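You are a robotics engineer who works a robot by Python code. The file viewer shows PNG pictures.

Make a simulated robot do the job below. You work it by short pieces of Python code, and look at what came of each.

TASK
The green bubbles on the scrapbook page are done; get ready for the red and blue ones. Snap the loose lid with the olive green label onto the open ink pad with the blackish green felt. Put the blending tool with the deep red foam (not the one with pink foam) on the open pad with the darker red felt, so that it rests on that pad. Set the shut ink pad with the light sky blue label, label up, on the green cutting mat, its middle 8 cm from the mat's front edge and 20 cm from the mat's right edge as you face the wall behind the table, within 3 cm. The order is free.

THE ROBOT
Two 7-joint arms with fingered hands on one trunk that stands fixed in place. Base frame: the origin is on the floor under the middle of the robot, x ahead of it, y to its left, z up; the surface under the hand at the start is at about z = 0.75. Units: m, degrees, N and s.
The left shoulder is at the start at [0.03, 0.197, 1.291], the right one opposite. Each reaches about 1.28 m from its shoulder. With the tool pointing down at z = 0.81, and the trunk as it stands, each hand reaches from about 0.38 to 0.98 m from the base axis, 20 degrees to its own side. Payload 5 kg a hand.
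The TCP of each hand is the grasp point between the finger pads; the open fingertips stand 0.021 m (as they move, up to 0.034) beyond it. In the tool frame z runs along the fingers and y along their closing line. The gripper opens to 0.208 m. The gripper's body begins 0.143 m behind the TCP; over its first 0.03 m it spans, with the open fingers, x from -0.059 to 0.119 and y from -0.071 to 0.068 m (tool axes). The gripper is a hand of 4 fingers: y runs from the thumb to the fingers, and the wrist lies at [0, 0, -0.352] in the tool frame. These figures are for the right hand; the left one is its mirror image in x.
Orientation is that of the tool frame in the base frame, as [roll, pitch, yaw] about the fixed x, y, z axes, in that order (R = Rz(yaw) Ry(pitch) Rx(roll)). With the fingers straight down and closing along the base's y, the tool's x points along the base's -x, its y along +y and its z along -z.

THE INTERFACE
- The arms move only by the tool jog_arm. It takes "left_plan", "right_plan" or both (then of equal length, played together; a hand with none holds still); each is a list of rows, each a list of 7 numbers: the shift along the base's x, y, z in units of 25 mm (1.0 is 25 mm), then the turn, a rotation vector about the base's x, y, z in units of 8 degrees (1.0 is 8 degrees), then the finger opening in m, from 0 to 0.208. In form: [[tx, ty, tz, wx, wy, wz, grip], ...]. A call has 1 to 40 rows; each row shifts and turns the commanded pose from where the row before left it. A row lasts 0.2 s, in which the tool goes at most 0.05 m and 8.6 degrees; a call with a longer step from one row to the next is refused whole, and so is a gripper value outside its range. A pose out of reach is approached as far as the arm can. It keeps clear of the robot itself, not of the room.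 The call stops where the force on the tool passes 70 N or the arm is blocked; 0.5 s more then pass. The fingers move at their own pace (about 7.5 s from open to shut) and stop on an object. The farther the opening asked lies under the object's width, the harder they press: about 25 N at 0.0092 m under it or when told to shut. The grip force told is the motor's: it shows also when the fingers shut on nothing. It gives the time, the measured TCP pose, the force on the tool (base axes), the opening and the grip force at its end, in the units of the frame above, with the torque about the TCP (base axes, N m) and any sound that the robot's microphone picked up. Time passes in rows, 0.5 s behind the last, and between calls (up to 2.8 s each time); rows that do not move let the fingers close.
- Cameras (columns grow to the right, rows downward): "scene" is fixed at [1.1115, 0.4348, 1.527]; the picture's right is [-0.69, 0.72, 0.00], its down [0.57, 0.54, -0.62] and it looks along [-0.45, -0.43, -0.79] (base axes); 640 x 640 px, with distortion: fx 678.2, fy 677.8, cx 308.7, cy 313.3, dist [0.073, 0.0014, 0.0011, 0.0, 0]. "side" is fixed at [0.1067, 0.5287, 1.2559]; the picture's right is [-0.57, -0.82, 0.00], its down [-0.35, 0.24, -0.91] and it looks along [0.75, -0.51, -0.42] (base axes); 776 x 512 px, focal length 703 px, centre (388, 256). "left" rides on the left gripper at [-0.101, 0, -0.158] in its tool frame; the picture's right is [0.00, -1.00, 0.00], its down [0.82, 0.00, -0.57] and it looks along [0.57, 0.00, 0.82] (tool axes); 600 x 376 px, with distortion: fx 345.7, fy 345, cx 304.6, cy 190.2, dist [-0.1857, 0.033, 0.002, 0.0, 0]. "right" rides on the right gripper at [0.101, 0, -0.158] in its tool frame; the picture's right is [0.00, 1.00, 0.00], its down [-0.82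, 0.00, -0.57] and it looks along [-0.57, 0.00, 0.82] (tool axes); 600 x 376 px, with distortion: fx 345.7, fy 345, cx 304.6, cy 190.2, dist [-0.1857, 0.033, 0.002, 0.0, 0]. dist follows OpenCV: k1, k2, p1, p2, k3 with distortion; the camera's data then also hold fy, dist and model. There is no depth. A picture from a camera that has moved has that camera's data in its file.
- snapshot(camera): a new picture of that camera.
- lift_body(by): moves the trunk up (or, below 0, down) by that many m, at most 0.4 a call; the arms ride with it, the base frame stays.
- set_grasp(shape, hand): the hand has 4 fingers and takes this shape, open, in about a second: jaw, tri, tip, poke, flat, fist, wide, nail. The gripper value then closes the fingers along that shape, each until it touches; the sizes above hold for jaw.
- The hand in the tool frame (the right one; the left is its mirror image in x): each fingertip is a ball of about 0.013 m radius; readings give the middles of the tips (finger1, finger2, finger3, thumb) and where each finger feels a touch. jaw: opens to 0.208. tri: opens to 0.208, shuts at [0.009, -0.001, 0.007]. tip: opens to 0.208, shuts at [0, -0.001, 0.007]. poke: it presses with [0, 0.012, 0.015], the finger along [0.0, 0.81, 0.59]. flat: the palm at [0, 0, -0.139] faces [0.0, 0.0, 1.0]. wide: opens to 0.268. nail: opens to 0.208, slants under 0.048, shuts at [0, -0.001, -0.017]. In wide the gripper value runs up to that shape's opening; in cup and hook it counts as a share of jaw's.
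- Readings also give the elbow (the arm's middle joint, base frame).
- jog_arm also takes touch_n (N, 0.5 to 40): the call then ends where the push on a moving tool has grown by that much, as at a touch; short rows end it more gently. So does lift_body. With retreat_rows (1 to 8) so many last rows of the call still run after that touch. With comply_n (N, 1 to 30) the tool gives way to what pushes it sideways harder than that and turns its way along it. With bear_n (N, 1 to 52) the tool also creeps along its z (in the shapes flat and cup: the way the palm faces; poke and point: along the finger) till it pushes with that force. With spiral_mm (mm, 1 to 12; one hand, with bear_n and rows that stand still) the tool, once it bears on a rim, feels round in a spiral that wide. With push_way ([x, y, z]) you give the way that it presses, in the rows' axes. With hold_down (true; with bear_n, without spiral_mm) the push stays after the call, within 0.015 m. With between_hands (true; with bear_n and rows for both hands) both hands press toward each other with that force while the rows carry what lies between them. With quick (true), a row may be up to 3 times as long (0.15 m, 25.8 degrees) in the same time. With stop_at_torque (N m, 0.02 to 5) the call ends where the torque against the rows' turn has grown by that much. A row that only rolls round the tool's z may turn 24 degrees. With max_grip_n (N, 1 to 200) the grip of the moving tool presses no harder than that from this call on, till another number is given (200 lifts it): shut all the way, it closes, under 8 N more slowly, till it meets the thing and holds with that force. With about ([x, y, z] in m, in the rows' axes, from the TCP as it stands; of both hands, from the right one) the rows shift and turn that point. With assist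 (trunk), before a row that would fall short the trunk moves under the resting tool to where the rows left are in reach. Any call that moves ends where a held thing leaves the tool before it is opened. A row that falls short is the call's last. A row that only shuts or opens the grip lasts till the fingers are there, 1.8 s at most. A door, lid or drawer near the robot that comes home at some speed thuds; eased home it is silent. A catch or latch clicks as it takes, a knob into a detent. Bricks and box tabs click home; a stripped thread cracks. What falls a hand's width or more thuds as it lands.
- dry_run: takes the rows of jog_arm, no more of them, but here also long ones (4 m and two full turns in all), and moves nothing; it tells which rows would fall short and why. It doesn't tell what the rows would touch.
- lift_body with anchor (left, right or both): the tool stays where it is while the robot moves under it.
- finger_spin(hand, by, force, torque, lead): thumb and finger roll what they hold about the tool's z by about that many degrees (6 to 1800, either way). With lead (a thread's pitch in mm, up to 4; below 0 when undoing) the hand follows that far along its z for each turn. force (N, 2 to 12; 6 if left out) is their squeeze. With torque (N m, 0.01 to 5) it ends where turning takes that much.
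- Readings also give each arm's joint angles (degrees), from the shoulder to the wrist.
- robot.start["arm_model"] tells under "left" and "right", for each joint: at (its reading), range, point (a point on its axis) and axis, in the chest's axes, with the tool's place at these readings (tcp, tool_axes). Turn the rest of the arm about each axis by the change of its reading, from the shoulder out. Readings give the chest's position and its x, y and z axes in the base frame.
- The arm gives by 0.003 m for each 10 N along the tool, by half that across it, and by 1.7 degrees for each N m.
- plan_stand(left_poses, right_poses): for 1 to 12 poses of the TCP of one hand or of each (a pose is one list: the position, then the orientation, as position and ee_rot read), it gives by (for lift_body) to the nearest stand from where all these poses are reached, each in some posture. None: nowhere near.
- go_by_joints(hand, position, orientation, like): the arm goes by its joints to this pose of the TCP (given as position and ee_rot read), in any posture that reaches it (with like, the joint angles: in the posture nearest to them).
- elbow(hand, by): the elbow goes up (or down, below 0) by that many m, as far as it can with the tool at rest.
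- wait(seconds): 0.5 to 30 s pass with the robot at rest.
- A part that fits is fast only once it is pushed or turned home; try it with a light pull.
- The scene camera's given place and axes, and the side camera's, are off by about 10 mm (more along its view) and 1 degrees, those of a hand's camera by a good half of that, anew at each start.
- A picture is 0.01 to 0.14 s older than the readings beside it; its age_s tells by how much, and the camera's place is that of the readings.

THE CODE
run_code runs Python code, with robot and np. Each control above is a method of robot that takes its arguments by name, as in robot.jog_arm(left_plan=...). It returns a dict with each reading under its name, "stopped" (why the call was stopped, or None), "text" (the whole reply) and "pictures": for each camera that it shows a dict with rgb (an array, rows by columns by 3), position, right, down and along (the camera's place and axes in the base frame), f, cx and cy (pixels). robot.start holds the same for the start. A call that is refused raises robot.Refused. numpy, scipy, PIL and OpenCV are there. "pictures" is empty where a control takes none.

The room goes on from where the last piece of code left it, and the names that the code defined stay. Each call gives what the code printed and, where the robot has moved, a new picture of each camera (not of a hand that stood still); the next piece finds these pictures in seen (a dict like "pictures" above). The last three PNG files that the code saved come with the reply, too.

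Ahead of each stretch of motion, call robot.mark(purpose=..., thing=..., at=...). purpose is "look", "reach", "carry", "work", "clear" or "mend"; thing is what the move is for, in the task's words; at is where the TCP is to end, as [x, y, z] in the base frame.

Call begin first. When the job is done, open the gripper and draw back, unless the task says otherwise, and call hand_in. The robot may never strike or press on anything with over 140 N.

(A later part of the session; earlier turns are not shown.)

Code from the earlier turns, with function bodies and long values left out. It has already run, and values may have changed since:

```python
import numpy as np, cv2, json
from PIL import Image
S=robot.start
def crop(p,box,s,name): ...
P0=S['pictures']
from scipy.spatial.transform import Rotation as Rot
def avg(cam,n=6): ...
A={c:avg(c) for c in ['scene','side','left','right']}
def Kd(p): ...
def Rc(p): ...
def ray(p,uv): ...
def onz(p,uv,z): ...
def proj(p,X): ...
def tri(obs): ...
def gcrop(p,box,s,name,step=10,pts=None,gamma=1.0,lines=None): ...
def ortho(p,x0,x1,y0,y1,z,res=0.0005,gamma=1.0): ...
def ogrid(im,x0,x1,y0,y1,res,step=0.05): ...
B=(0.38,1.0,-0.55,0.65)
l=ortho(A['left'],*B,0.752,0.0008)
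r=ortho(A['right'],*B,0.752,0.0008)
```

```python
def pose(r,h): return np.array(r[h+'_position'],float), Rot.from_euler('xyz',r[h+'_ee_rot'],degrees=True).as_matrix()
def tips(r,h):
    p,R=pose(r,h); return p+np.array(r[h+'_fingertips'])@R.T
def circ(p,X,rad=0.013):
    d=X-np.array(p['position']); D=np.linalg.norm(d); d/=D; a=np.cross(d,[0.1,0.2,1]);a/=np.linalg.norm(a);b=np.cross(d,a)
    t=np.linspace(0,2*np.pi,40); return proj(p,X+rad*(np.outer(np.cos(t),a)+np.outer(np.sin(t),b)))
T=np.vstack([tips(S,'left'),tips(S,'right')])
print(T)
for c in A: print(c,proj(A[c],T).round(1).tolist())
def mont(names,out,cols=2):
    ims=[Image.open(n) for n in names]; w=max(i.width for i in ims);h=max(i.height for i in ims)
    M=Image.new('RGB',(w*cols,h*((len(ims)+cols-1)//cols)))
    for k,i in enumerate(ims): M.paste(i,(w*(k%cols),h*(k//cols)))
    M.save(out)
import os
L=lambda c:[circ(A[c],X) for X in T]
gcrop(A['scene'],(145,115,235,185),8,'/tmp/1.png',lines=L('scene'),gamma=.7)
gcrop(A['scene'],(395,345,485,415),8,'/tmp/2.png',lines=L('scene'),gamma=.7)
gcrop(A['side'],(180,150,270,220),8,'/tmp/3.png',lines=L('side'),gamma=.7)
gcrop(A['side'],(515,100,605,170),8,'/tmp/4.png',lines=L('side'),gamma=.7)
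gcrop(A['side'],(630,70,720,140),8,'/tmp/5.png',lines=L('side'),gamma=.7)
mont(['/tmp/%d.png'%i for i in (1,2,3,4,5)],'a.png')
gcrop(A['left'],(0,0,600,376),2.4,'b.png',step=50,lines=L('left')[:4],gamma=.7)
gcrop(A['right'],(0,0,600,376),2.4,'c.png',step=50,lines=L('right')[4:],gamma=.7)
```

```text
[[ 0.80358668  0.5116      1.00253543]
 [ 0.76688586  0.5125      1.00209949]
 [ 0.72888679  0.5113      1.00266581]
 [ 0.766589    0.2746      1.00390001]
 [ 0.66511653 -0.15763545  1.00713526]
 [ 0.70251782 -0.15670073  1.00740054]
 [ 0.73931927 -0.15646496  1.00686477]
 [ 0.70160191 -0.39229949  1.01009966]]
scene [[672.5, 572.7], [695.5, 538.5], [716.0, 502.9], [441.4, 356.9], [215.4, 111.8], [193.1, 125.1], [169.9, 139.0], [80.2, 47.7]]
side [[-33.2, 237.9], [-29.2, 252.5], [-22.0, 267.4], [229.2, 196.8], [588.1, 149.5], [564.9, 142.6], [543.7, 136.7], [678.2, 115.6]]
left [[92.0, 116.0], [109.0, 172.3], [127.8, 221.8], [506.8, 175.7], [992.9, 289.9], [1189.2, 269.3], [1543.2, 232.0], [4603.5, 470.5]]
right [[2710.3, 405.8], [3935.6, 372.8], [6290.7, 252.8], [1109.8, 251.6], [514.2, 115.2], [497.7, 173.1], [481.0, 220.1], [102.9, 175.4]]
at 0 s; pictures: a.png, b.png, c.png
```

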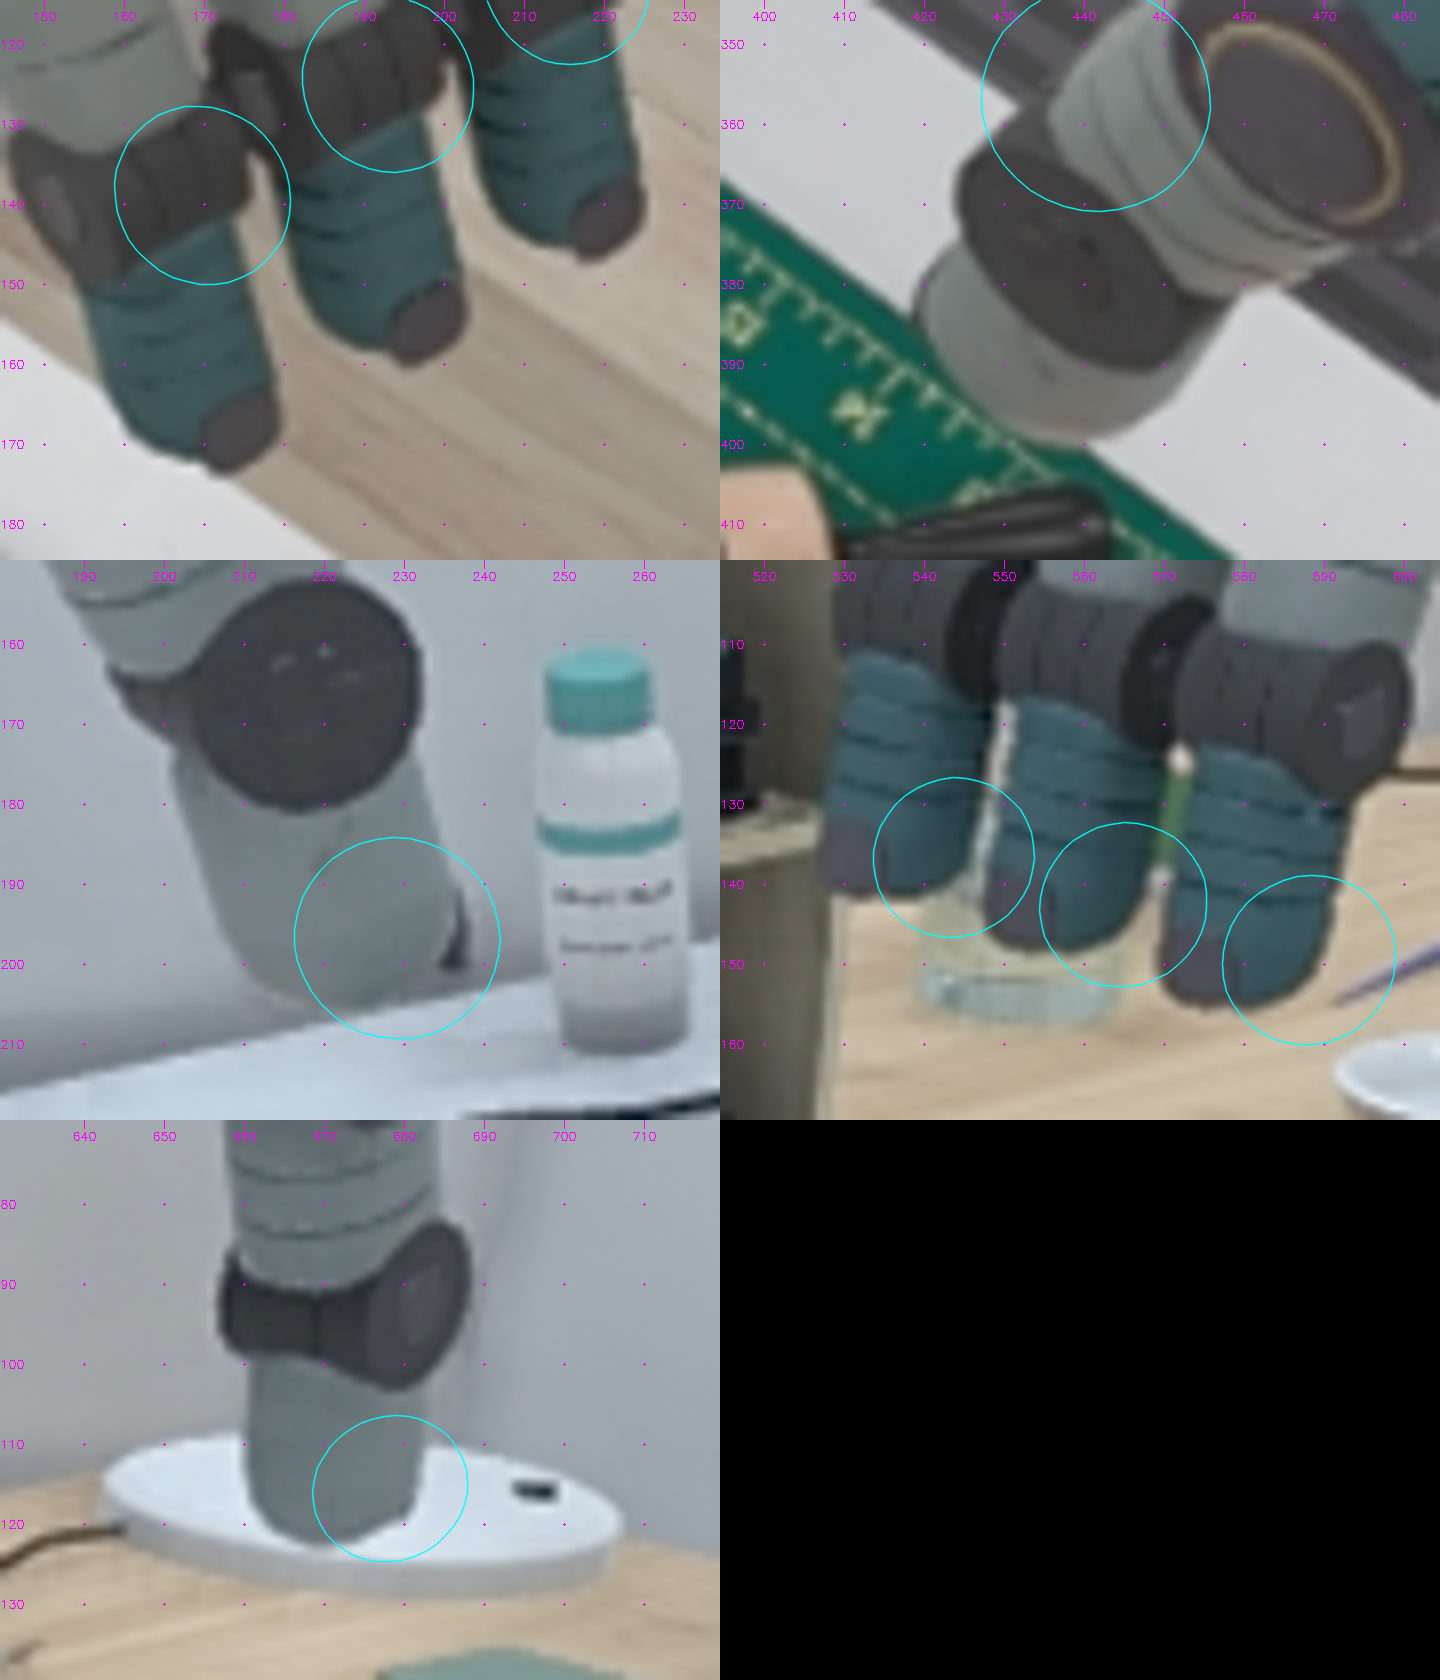

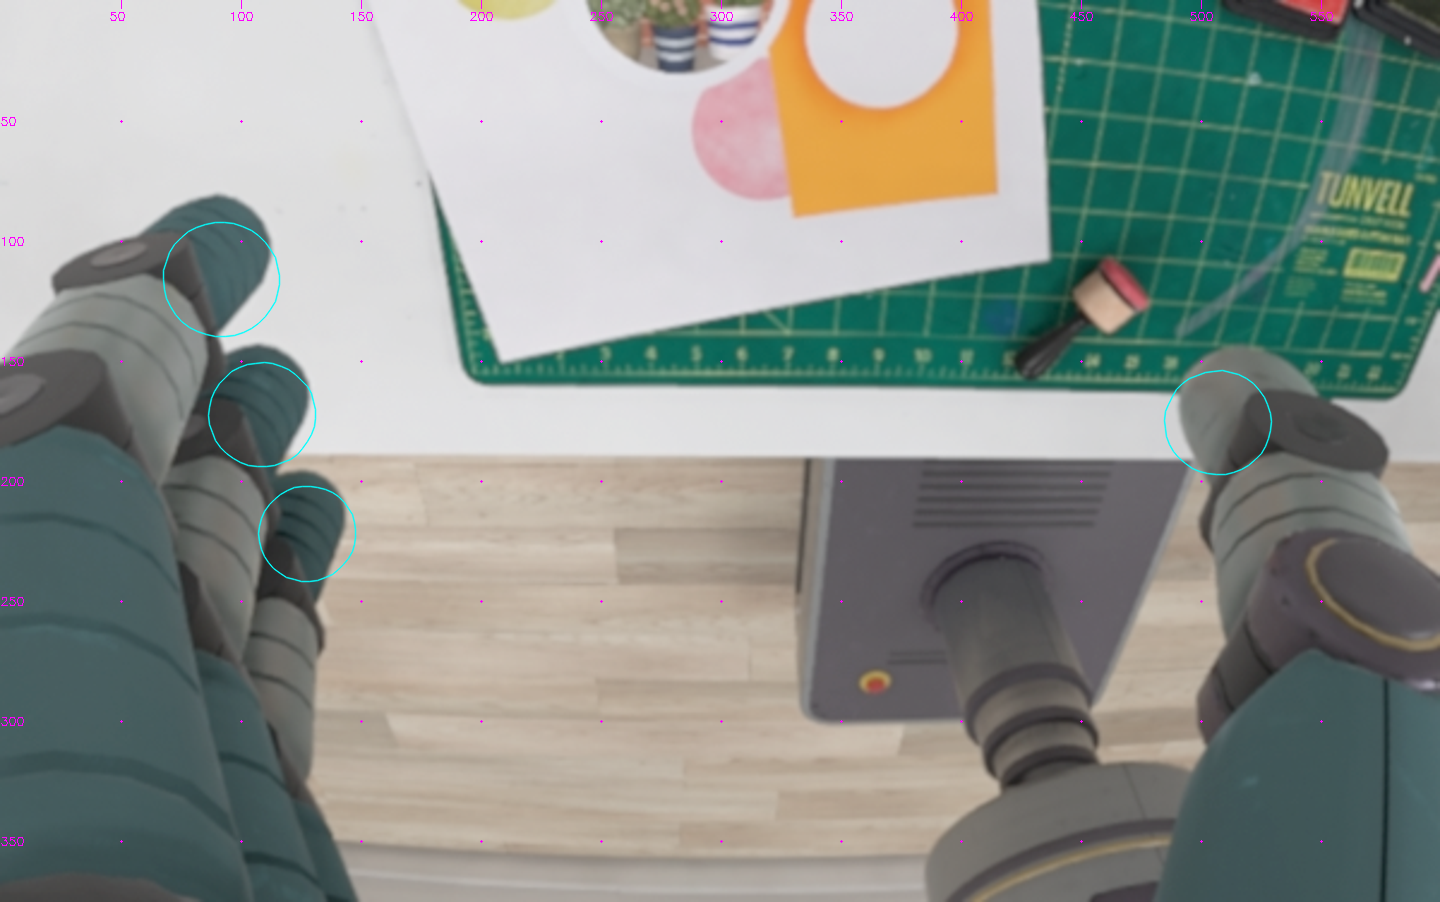

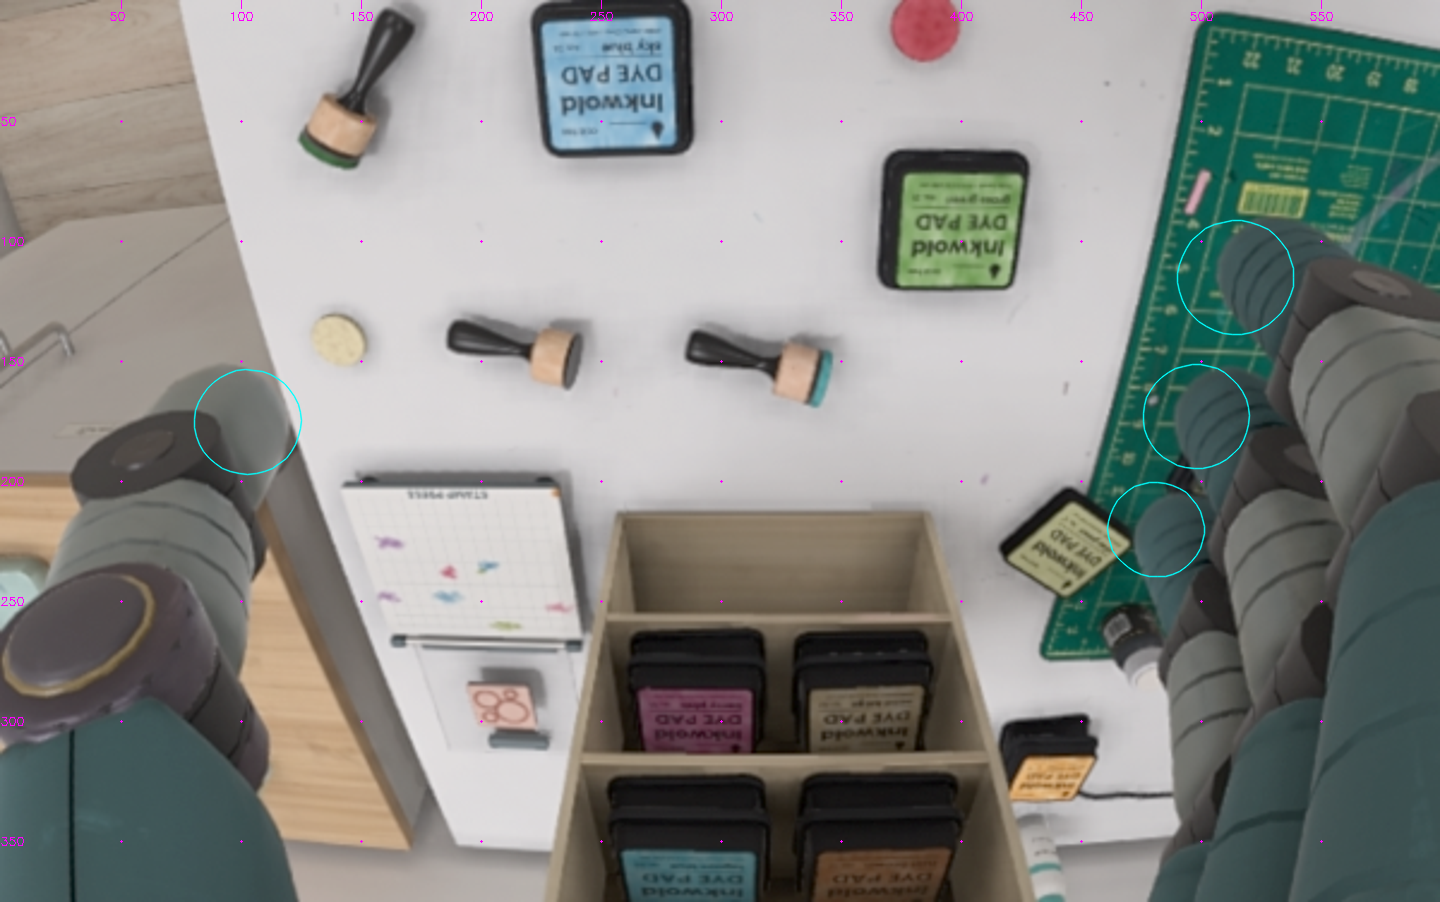

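```python
from scipy.optimize import least_squares
def o2px(c,cr): return proj(A[c],[1.0-cr[1]*0.0008,0.65-cr[0]*0.0008,0.752])[0]
IM={c:(c,A[c]) for c in A}   # image id -> (camera, raw picture)
pts={ # name:(plane,obs)
'pg':('m',dict(scene=(505,329),side=(528,345),left=(534,361))),
'o1':('m',dict(scene=(463,287),side=(484,300),left=(490,317))),
'o2':('m',dict(scene=(334,307),side=(352,324),left=(358,337))),
'o3':('m',dict(scene=(427,75),side=(444,81))),
'pk':('m',dict(scene=(820,315),side=(852,333),right=(838,354))),
'gd':('m',dict(scene=(812,157),side=(840,173),right=(828,188))),
'pf':('t',dict(scene=(928,85),side=(959,99),right=(952,113))),
'gf':('t',dict(scene=(880,164),side=(911,184),right=(903,198))),
'g221':('m',dict(scene=(802,386),side=(833,406),right=(819,430))),
'rd':(None,dict(scene=(1005,402),side=(1047,425),right=(1038,448))),
'yd':(None,dict(scene=(1386,209),side=(1446,219),right=(1443,241))),
'bl':(None,dict(scene=(1197,381),side=(1261,372),right=(1227,412))),
'gl':(None,dict(scene=(993,295),side=(1044,279),right=(1002,318))),
}
FP={k:(v[0],{c:o2px(c,cr) for c,cr in v[1].items()}) for k,v in pts.items()}
KN=[('scene',T[6],(169,162.5),1.5),('scene',T[5],(192,149),1.5),('scene',T[4],(214,136),1.5),('scene',T[3],(435.5,384),2),
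('side',T[3],(222.5,193.5),1.5),('side',T[6],(536.5,132),1.5),('side',T[5],(557.5,138),1.5),('side',T[4],(580,144.5),1.5),('side',T[7],(670.5,113),1.5),
('left',T[0],(88,104.5),5),('left',T[1],(106.5,165),5),('left',T[2],(124,215.5),5),('left',T[3],(514,167),4),
('right',T[4],(531,114),5),('right',T[5],(511,174),5),('right',T[6],(492.5,223),5),('right',T[7],(97,174),4)]
GR=[]
CAMS=['scene','side','left','right']
def corr(p,d):
    R=Rc(p); q=dict(p); q['position']=np.array(p['position'])+R@d[:3]
    R2=R@Rot.from_rotvec(d[3:]).as_matrix(); q['right'],q['down'],q['along']=R2.T; return q
def gpt(m,i,j):
    c,s=np.cos(m[2]),np.sin(m[2]); a=(np.asarray(j)-1)*m[4]; b=-(np.asarray(i)-22)*m[4]
    return np.stack([m[0]+c*a-s*b,m[1]+s*a+c*b,m[3]+0*a],-1)
ZP=[0.752,0.004]
def BA():
    global D,MAT,XP,DI
    names=list(FP); ids=[k for k in IM if IM[k][0] in('left','right')]
    x0=np.r_[np.zeros(24),0.665,-0.01,0,0.752,0.0254,np.zeros(6*len(ids)),np.concatenate([tri([(IM[c][1],uv) for c,uv in FP[n][1].items()])[0] for n in names])]
    o=29+6*len(ids)
    def res(x,ret=False):
        d={c:x[6*k:6*k+6] for k,c in enumerate(CAMS)}; m=x[24:29]; di={k:x[29+6*n:35+6*n] for n,k in enumerate(ids)}
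        C={k:corr(p,d[c]+di.get(k,0)) for k,(c,p) in IM.items()}; r=[]
        for c in CAMS:
            s=1 if c in('scene','side') else .55
            r+=list(d[c]/(s*np.array([.008,.008,.012,.014,.014,.014])))
        for k in ids: r+=list(di[k]/np.array([.0006]*3+[.002]*3))
        r+=[(m[3]-ZP[0])/ZP[1],(m[4]-.0254)/.0002]
        n0=len(r)
        for c,X,uv,s in KN: r+=list((proj(C[c],X)[0]-uv)/s)
        n1=len(r)
        for k,n in enumerate(names):
            X=x[o+3*k:o+3*k+3]; pl,ob=FP[n]
            if pl: r.append((X[2]-(m[3]-(0.0025 if pl=='t' else 0)))/.0008)
            for c,uv in ob.items(): r+=list((proj(C[c],X)[0]-uv)/0.7)
        n2=len(r)
        for c,ij,uv in GR: r+=list(((proj(C[c],gpt(m,ij[:,0],ij[:,1]))-uv)/0.6).ravel())
        r=np.array(r)
        if ret: return d,m,di,r[:n0],r[n0:n1],r[n1:n2],r[n2:]
        return r
    s=least_squares(res,x0,loss='soft_l1',f_scale=2,x_scale=0.01)
    D,MAT,DI,*rr=res(s.x,True); XP={n:s.x[o+3*k:o+3*k+3] for k,n in enumerate(names)}
    for c in CAMS: print(c,(D[c][:3]*1000).round(1),np.degrees(D[c][3:]).round(2))
    print('mat',MAT.round(5),'rms',[round(float(np.sqrt(np.mean(q**2))),2) for q in rr if len(q)])
    cov=np.linalg.inv(s.jac.T@s.jac); print('sd',np.sqrt(np.diag(cov))[24:29].round(4))
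BA()
print({k:v.round(4).tolist() for k,v in XP.items()})
def cal(k): return corr(IM[k][1],D[IM[k][0]]+DI.get(k,0))
from scipy.ndimage import gaussian_filter, uniform_filter1d
def findgrid(p,thr=0.62,srch=10):
    res=0.0004; out=[];uvs=[]
    h=22; t=np.zeros((2*h+1,2*h+1),np.float32); t[h,:]=1;t[:,h]=1; t=gaussian_filter(t,2.0)
    for i in range(1,23):
        for j in range(1,17):
            X=gpt(MAT,i,j); uv=proj(p,X)[0]; H,W=p['rgb'].shape[:2]
            cc=(X-p['position'])@Rc(p)
            if cc[2]<0.02 or np.hypot(cc[0],cc[1])/cc[2]>1.25: continue
            if not(8<uv[0]<W-8 and 8<uv[1]<H-8): continue
            w=(h+srch)*res
            im=ortho(p,X[0]-w-1e-6,X[0]+w,X[1]-w-1e-6,X[1]+w,X[2],res).astype(np.float32)
            if np.mean((im[...,1]>im[...,0]+8))<0.85: continue
            cm=cv2.matchTemplate(im[...,0]+im[...,1],t,cv2.TM_CCOEFF_NORMED)
            r,c=np.unravel_index(cm.argmax(),cm.shape)
            if cm[r,c]<thr or min(r,c)==0 or r==cm.shape[0]-1 or c==cm.shape[1]-1: continue
            dr=.5*(cm[r-1,c]-cm[r+1,c])/(cm[r-1,c]-2*cm[r,c]+cm[r+1,c]); dc=.5*(cm[r,c-1]-cm[r,c+1])/(cm[r,c-1]-2*cm[r,c]+cm[r,c+1])
            Y=X+np.array([-(r+dr-srch)*res,-(c+dc-srch)*res,0]); out.append((i,j));uvs.append(proj(p,Y)[0])
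    return np.array(out),np.array(uvs)
for it in range(2):
    GR=[(k,*findgrid(cal(k))) for k in IM]; GR=[g for g in GR if len(g[1])]
    print([(g[0],len(g[1])) for g in GR]); BA()
C={c:cal(c) for c in CAMS}
B=(0.58,1.15,-0.45,0.35)
for c,n in zip(['scene','side'],'ab'):
    Image.fromarray(ogrid(ortho(C[c],*B,MAT[3],0.0006),*B,0.0006)).save(n+'.png')
```

```text
scene [ 6.1 -7.6  1.3] [ 1.46 -0.15 -0.26]
side [ 5.5  5.3 -4. ] [-0.01  0.2  -0.07]
left [-0.9  3.9  5.3] [ 0.09 -0.11 -0.22]
right [-1.9 -0.5 11.5] [ 0.16 -0.18 -0.04]
mat [ 0.89631 -0.12744 -0.11761  0.75337  0.0254 ] rms [0.55, 0.45, 0.33]
Traceback (most recent call last):
  File "code4", line 64, in <module>
    BA()
    ~~^^
  File "code4", line 63, in BA
    cov=np.linalg.inv(s.jac.T@s.jac); print('sd',np.sqrt(np.diag(cov))[24:29].round(4))
numpy.linalg.LinAlgError: Singular matrix
at 0 s; pictures: none, as the robot has not moved
```

```python
print({k:v.round(4).tolist() for k,v in XP.items()})
MAT=np.array([XP['g221'][0],XP['g221'][1],0.0,MAT[3],0.0254])
def cal(k): return corr(IM[k][1],D[IM[k][0]]+DI.get(k,0))
from scipy.ndimage import gaussian_filter, uniform_filter1d
def findgrid(p,thr=0.62,srch=10):
    res=0.0004; out=[];uvs=[]
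    h=22; t=np.zeros((2*h+1,2*h+1),np.float32); t[h,:]=1;t[:,h]=1; t=gaussian_filter(t,2.0)
    for i in range(1,23):
        for j in range(1,17):
            X=gpt(MAT,i,j); uv=proj(p,X)[0]; H,W=p['rgb'].shape[:2]
            cc=(X-p['position'])@Rc(p)
            if cc[2]<0.02 or np.hypot(cc[0],cc[1])/cc[2]>1.25: continue
            if not(8<uv[0]<W-8 and 8<uv[1]<H-8): continue
            w=(h+srch)*res
            im=ortho(p,X[0]-w-1e-6,X[0]+w,X[1]-w-1e-6,X[1]+w,X[2],res).astype(np.float32)
            if np.mean((im[...,1]>im[...,0]+8))<0.85: continue
            cm=cv2.matchTemplate(im[...,0]+im[...,1],t,cv2.TM_CCOEFF_NORMED)
            r,c=np.unravel_index(cm.argmax(),cm.shape)
            if cm[r,c]<thr or min(r,c)==0 or r==cm.shape[0]-1 or c==cm.shape[1]-1: continue
            dr=.5*(cm[r-1,c]-cm[r+1,c])/(cm[r-1,c]-2*cm[r,c]+cm[r+1,c]); dc=.5*(cm[r,c-1]-cm[r,c+1])/(cm[r,c-1]-2*cm[r,c]+cm[r,c+1])
            Y=X+np.array([-(r+dr-srch)*res,-(c+dc-srch)*res,0]); out.append((i,j));uvs.append(proj(p,Y)[0])
    return np.array(out),np.array(uvs)
for it in range(3):
    GR=[(k,*findgrid(cal(k),srch=14)) for k in IM]; GR=[g for g in GR if len(g[1])]
    print([(g[0],len(g[1])) for g in GR]); BA()
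C={c:cal(c) for c in CAMS}
B=(0.58,1.15,-0.45,0.35)
for c,n in zip(['scene','side'],'ab'):
    Image.fromarray(ogrid(ortho(C[c],*B,MAT[3],0.0006),*B,0.0006)).save(n+'.png')
print({k:v.round(4).tolist() for k,v in XP.items()})
```

```text
{'pg': [0.7078, 0.2271, 0.7536], 'o1': [0.7426, 0.2619, 0.7539], 'o2': [0.7259, 0.3662, 0.7531], 'o3': [0.9154, 0.2929, 0.7538], 'pk': [0.7185, -0.0312, 0.7533], 'gd': [0.8477, -0.0232, 0.7527], 'pf': [0.907, -0.119, 0.7509], 'gf': [0.8411, -0.0809, 0.7506], 'g221': [0.66, -0.0163, 0.7534], 'rd': [0.6455, -0.1862, 0.7531], 'yd': [0.8056, -0.5005, 0.7548], 'bl': [0.6708, -0.3314, 0.7676], 'gl': [0.7415, -0.1627, 0.7681]}
[('scene', 94), ('side', 108), ('left', 50), ('right', 23)]
scene [ 6.3 -6.8  2.5] [ 1.52 -0.18 -0.27]
side [ 4.7  1.6 -2.8] [-0.23  0.28 -0.12]
left [-3.1  3.4  5.2] [-0.03  0.29 -0.23]
right [-0.3 -1.1 12. ] [ 0.16 -0.46 -0.12]
mat [ 6.5971e-01 -1.7430e-02  7.2000e-04  7.5261e-01  2.5450e-02] rms [0.59, 0.49, 0.44, 0.23]
sd [0.0007 0.0008 0.0024 0.001  0.0001]
[('scene', 94), ('side', 108), ('left', 51), ('right', 23)]
scene [ 6.3 -6.8  2.5] [ 1.52 -0.18 -0.28]
side [ 4.8  1.5 -2.9] [-0.23  0.28 -0.12]
left [-3.1  3.4  5.2] [-0.04  0.28 -0.23]
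right [-0.3 -1.1 12. ] [ 0.16 -0.46 -0.12]
mat [ 0.6597  -0.01742  0.00079  0.7526   0.02545] rms [0.59, 0.49, 0.44, 0.23]
sd [0.0007 0.0008 0.0024 0.001  0.0001]
[('scene', 94), ('side', 108), ('left', 51), ('right', 23)]
scene [ 6.3 -6.8  2.5] [ 1.52 -0.18 -0.28]
side [ 4.8  1.5 -2.9] [-0.23  0.28 -0.12]
left [-3.1  3.4  5.2] [-0.04  0.28 -0.23]
right [-0.3 -1.1 12. ] [ 0.16 -0.46 -0.12]
mat [ 0.6597  -0.01742  0.00079  0.7526   0.02545] rms [0.59, 0.49, 0.44, 0.23]
sd [0.0007 0.0008 0.0024 0.001  0.0001]
{'pg': [0.7078, 0.2261, 0.7535], 'o1': [0.7426, 0.2611, 0.7537], 'o2': [0.7258, 0.3654, 0.753], 'o3': [0.915, 0.2921, 0.7533], 'pk': [0.7184, -0.0323, 0.7527], 'gd': [0.8474, -0.0243, 0.7518], 'pf': [0.9066, -0.12, 0.7501], 'gf': [0.8408, -0.082, 0.7498], 'g221': [0.6601, -0.0175, 0.7529], 'rd': [0.6454, -0.187, 0.7531], 'yd': [0.8055, -0.5018, 0.754], 'bl': [0.6705, -0.3319, 0.7676], 'gl': [0.7412, -0.1635, 0.7678]}
at 0 s; pictures: a.png, b.png
```

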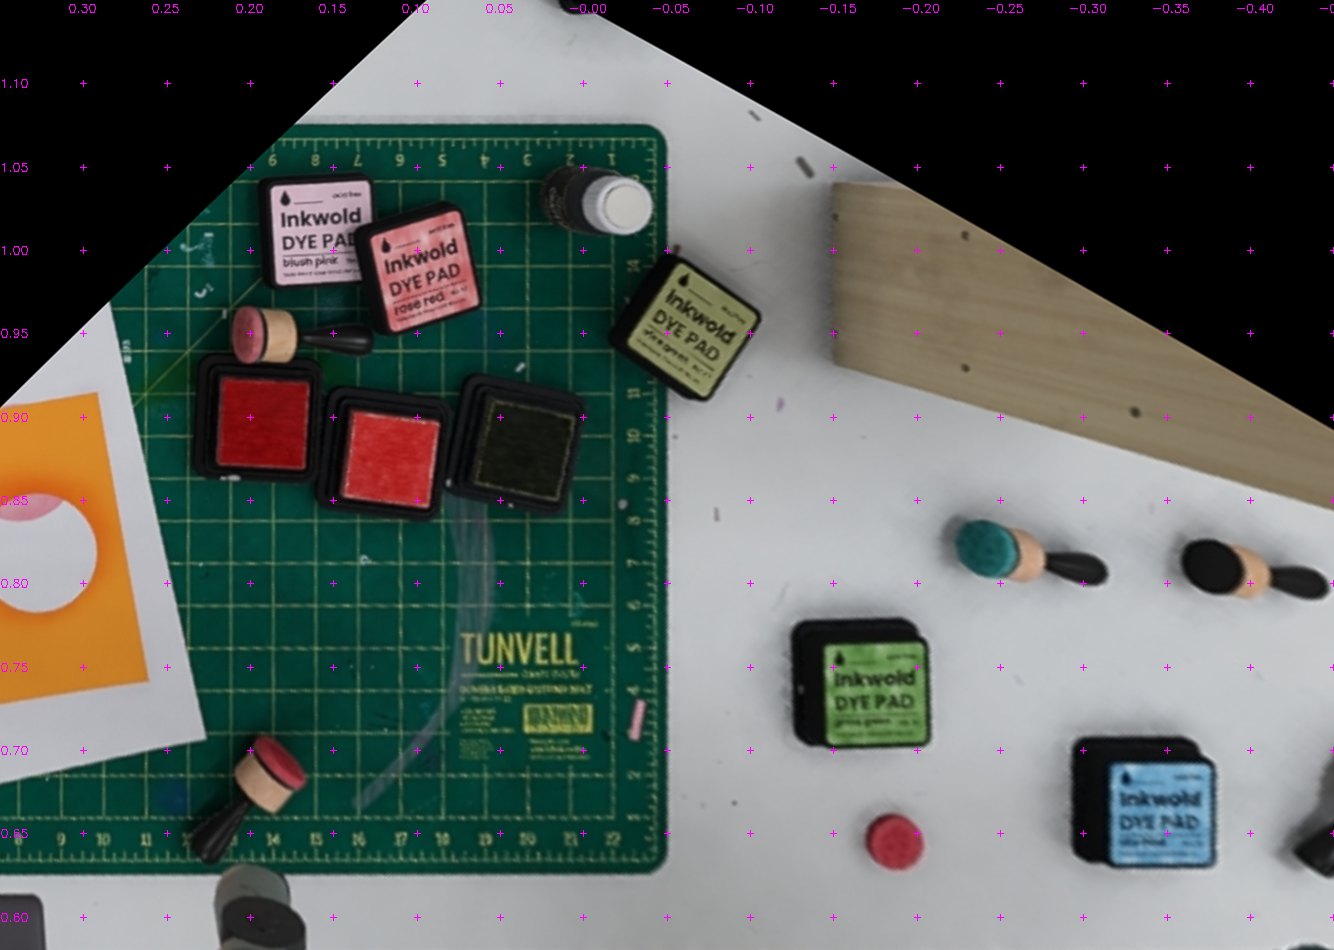

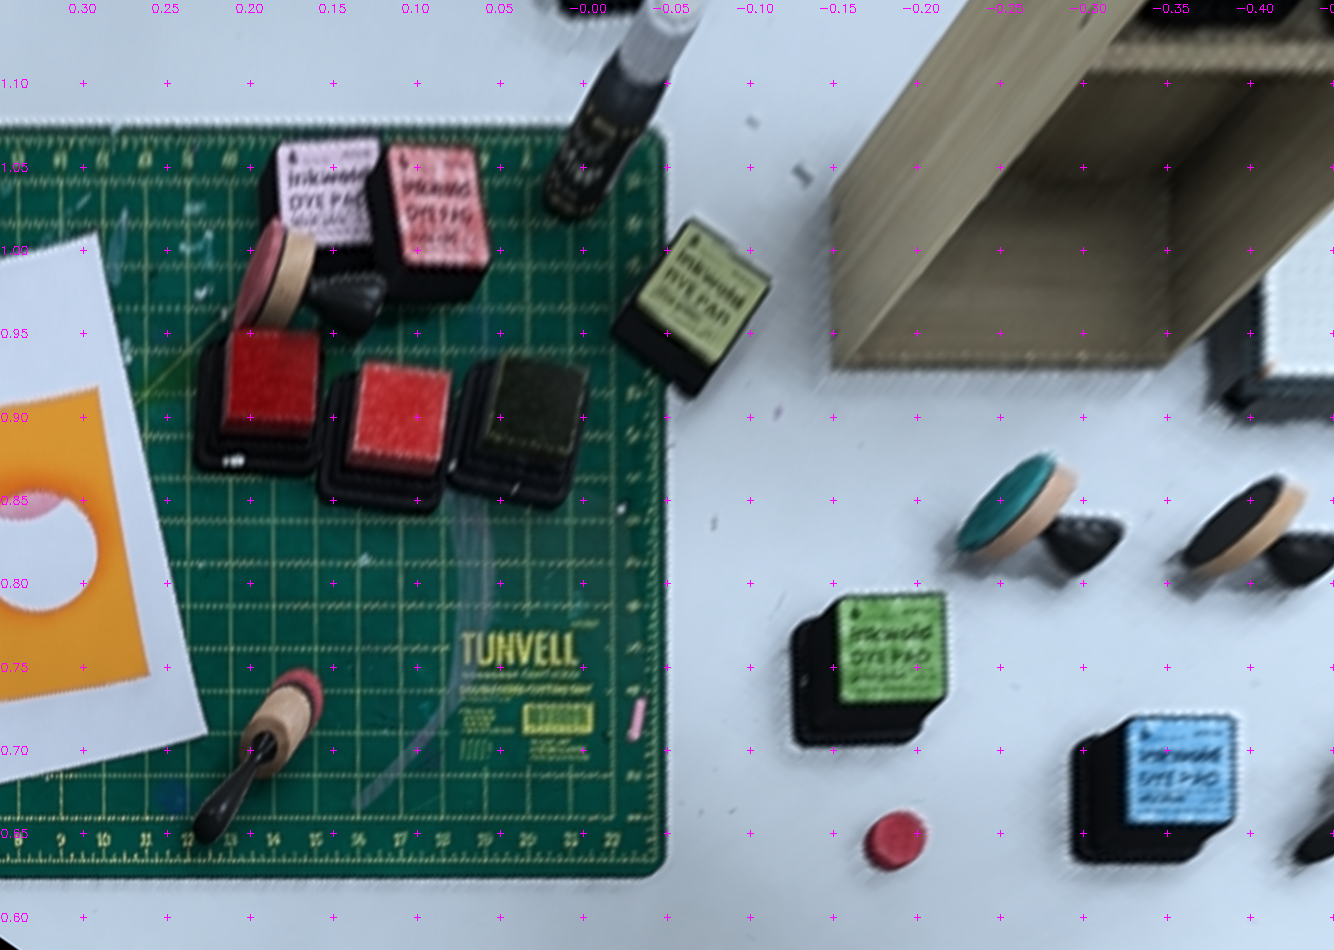

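```python
gcrop(A['scene'],(370,380,460,450),8,'/tmp/1.png',gamma=.7)
gcrop(A['side'],(290,365,380,435),8,'/tmp/2.png',gamma=.7)
gcrop(A['left'],(405,98,495,168),8,'/tmp/3.png',gamma=.7)
gcrop(A['right'],(270,115,360,185),8,'/tmp/4.png',gamma=.7)
mont(['/tmp/%d.png'%i for i in (1,2,3,4)],'a.png')
gcrop(A['scene'],(70,393,160,463),8,'/tmp/1.png',gamma=.6)
gcrop(A['side'],(340,230,430,300),8,'/tmp/2.png',gamma=.6)
gcrop(A['right'],(400,190,490,260),8,'/tmp/3.png',gamma=.6)
gcrop(A['side'],(590,250,680,320),8,'/tmp/4.png',gamma=.6)
mont(['/tmp/%d.png'%i for i in (1,2,3,4)],'b.png')
gcrop(A['scene'],(165,400,255,485),8,'/tmp/1.png',gamma=.5)
gcrop(A['side'],(310,255,400,340),8,'/tmp/2.png',gamma=.5)
gcrop(A['scene'],(238,490,328,580),8,'/tmp/3.png',gamma=.5)
gcrop(A['side'],(210,270,300,360),8,'/tmp/4.png',gamma=.5)
mont(['/tmp/%d.png'%i for i in (1,2,3,4)],'c.png')
```

```text
at 0 s; pictures: 3.png, 4.png, c.png
```

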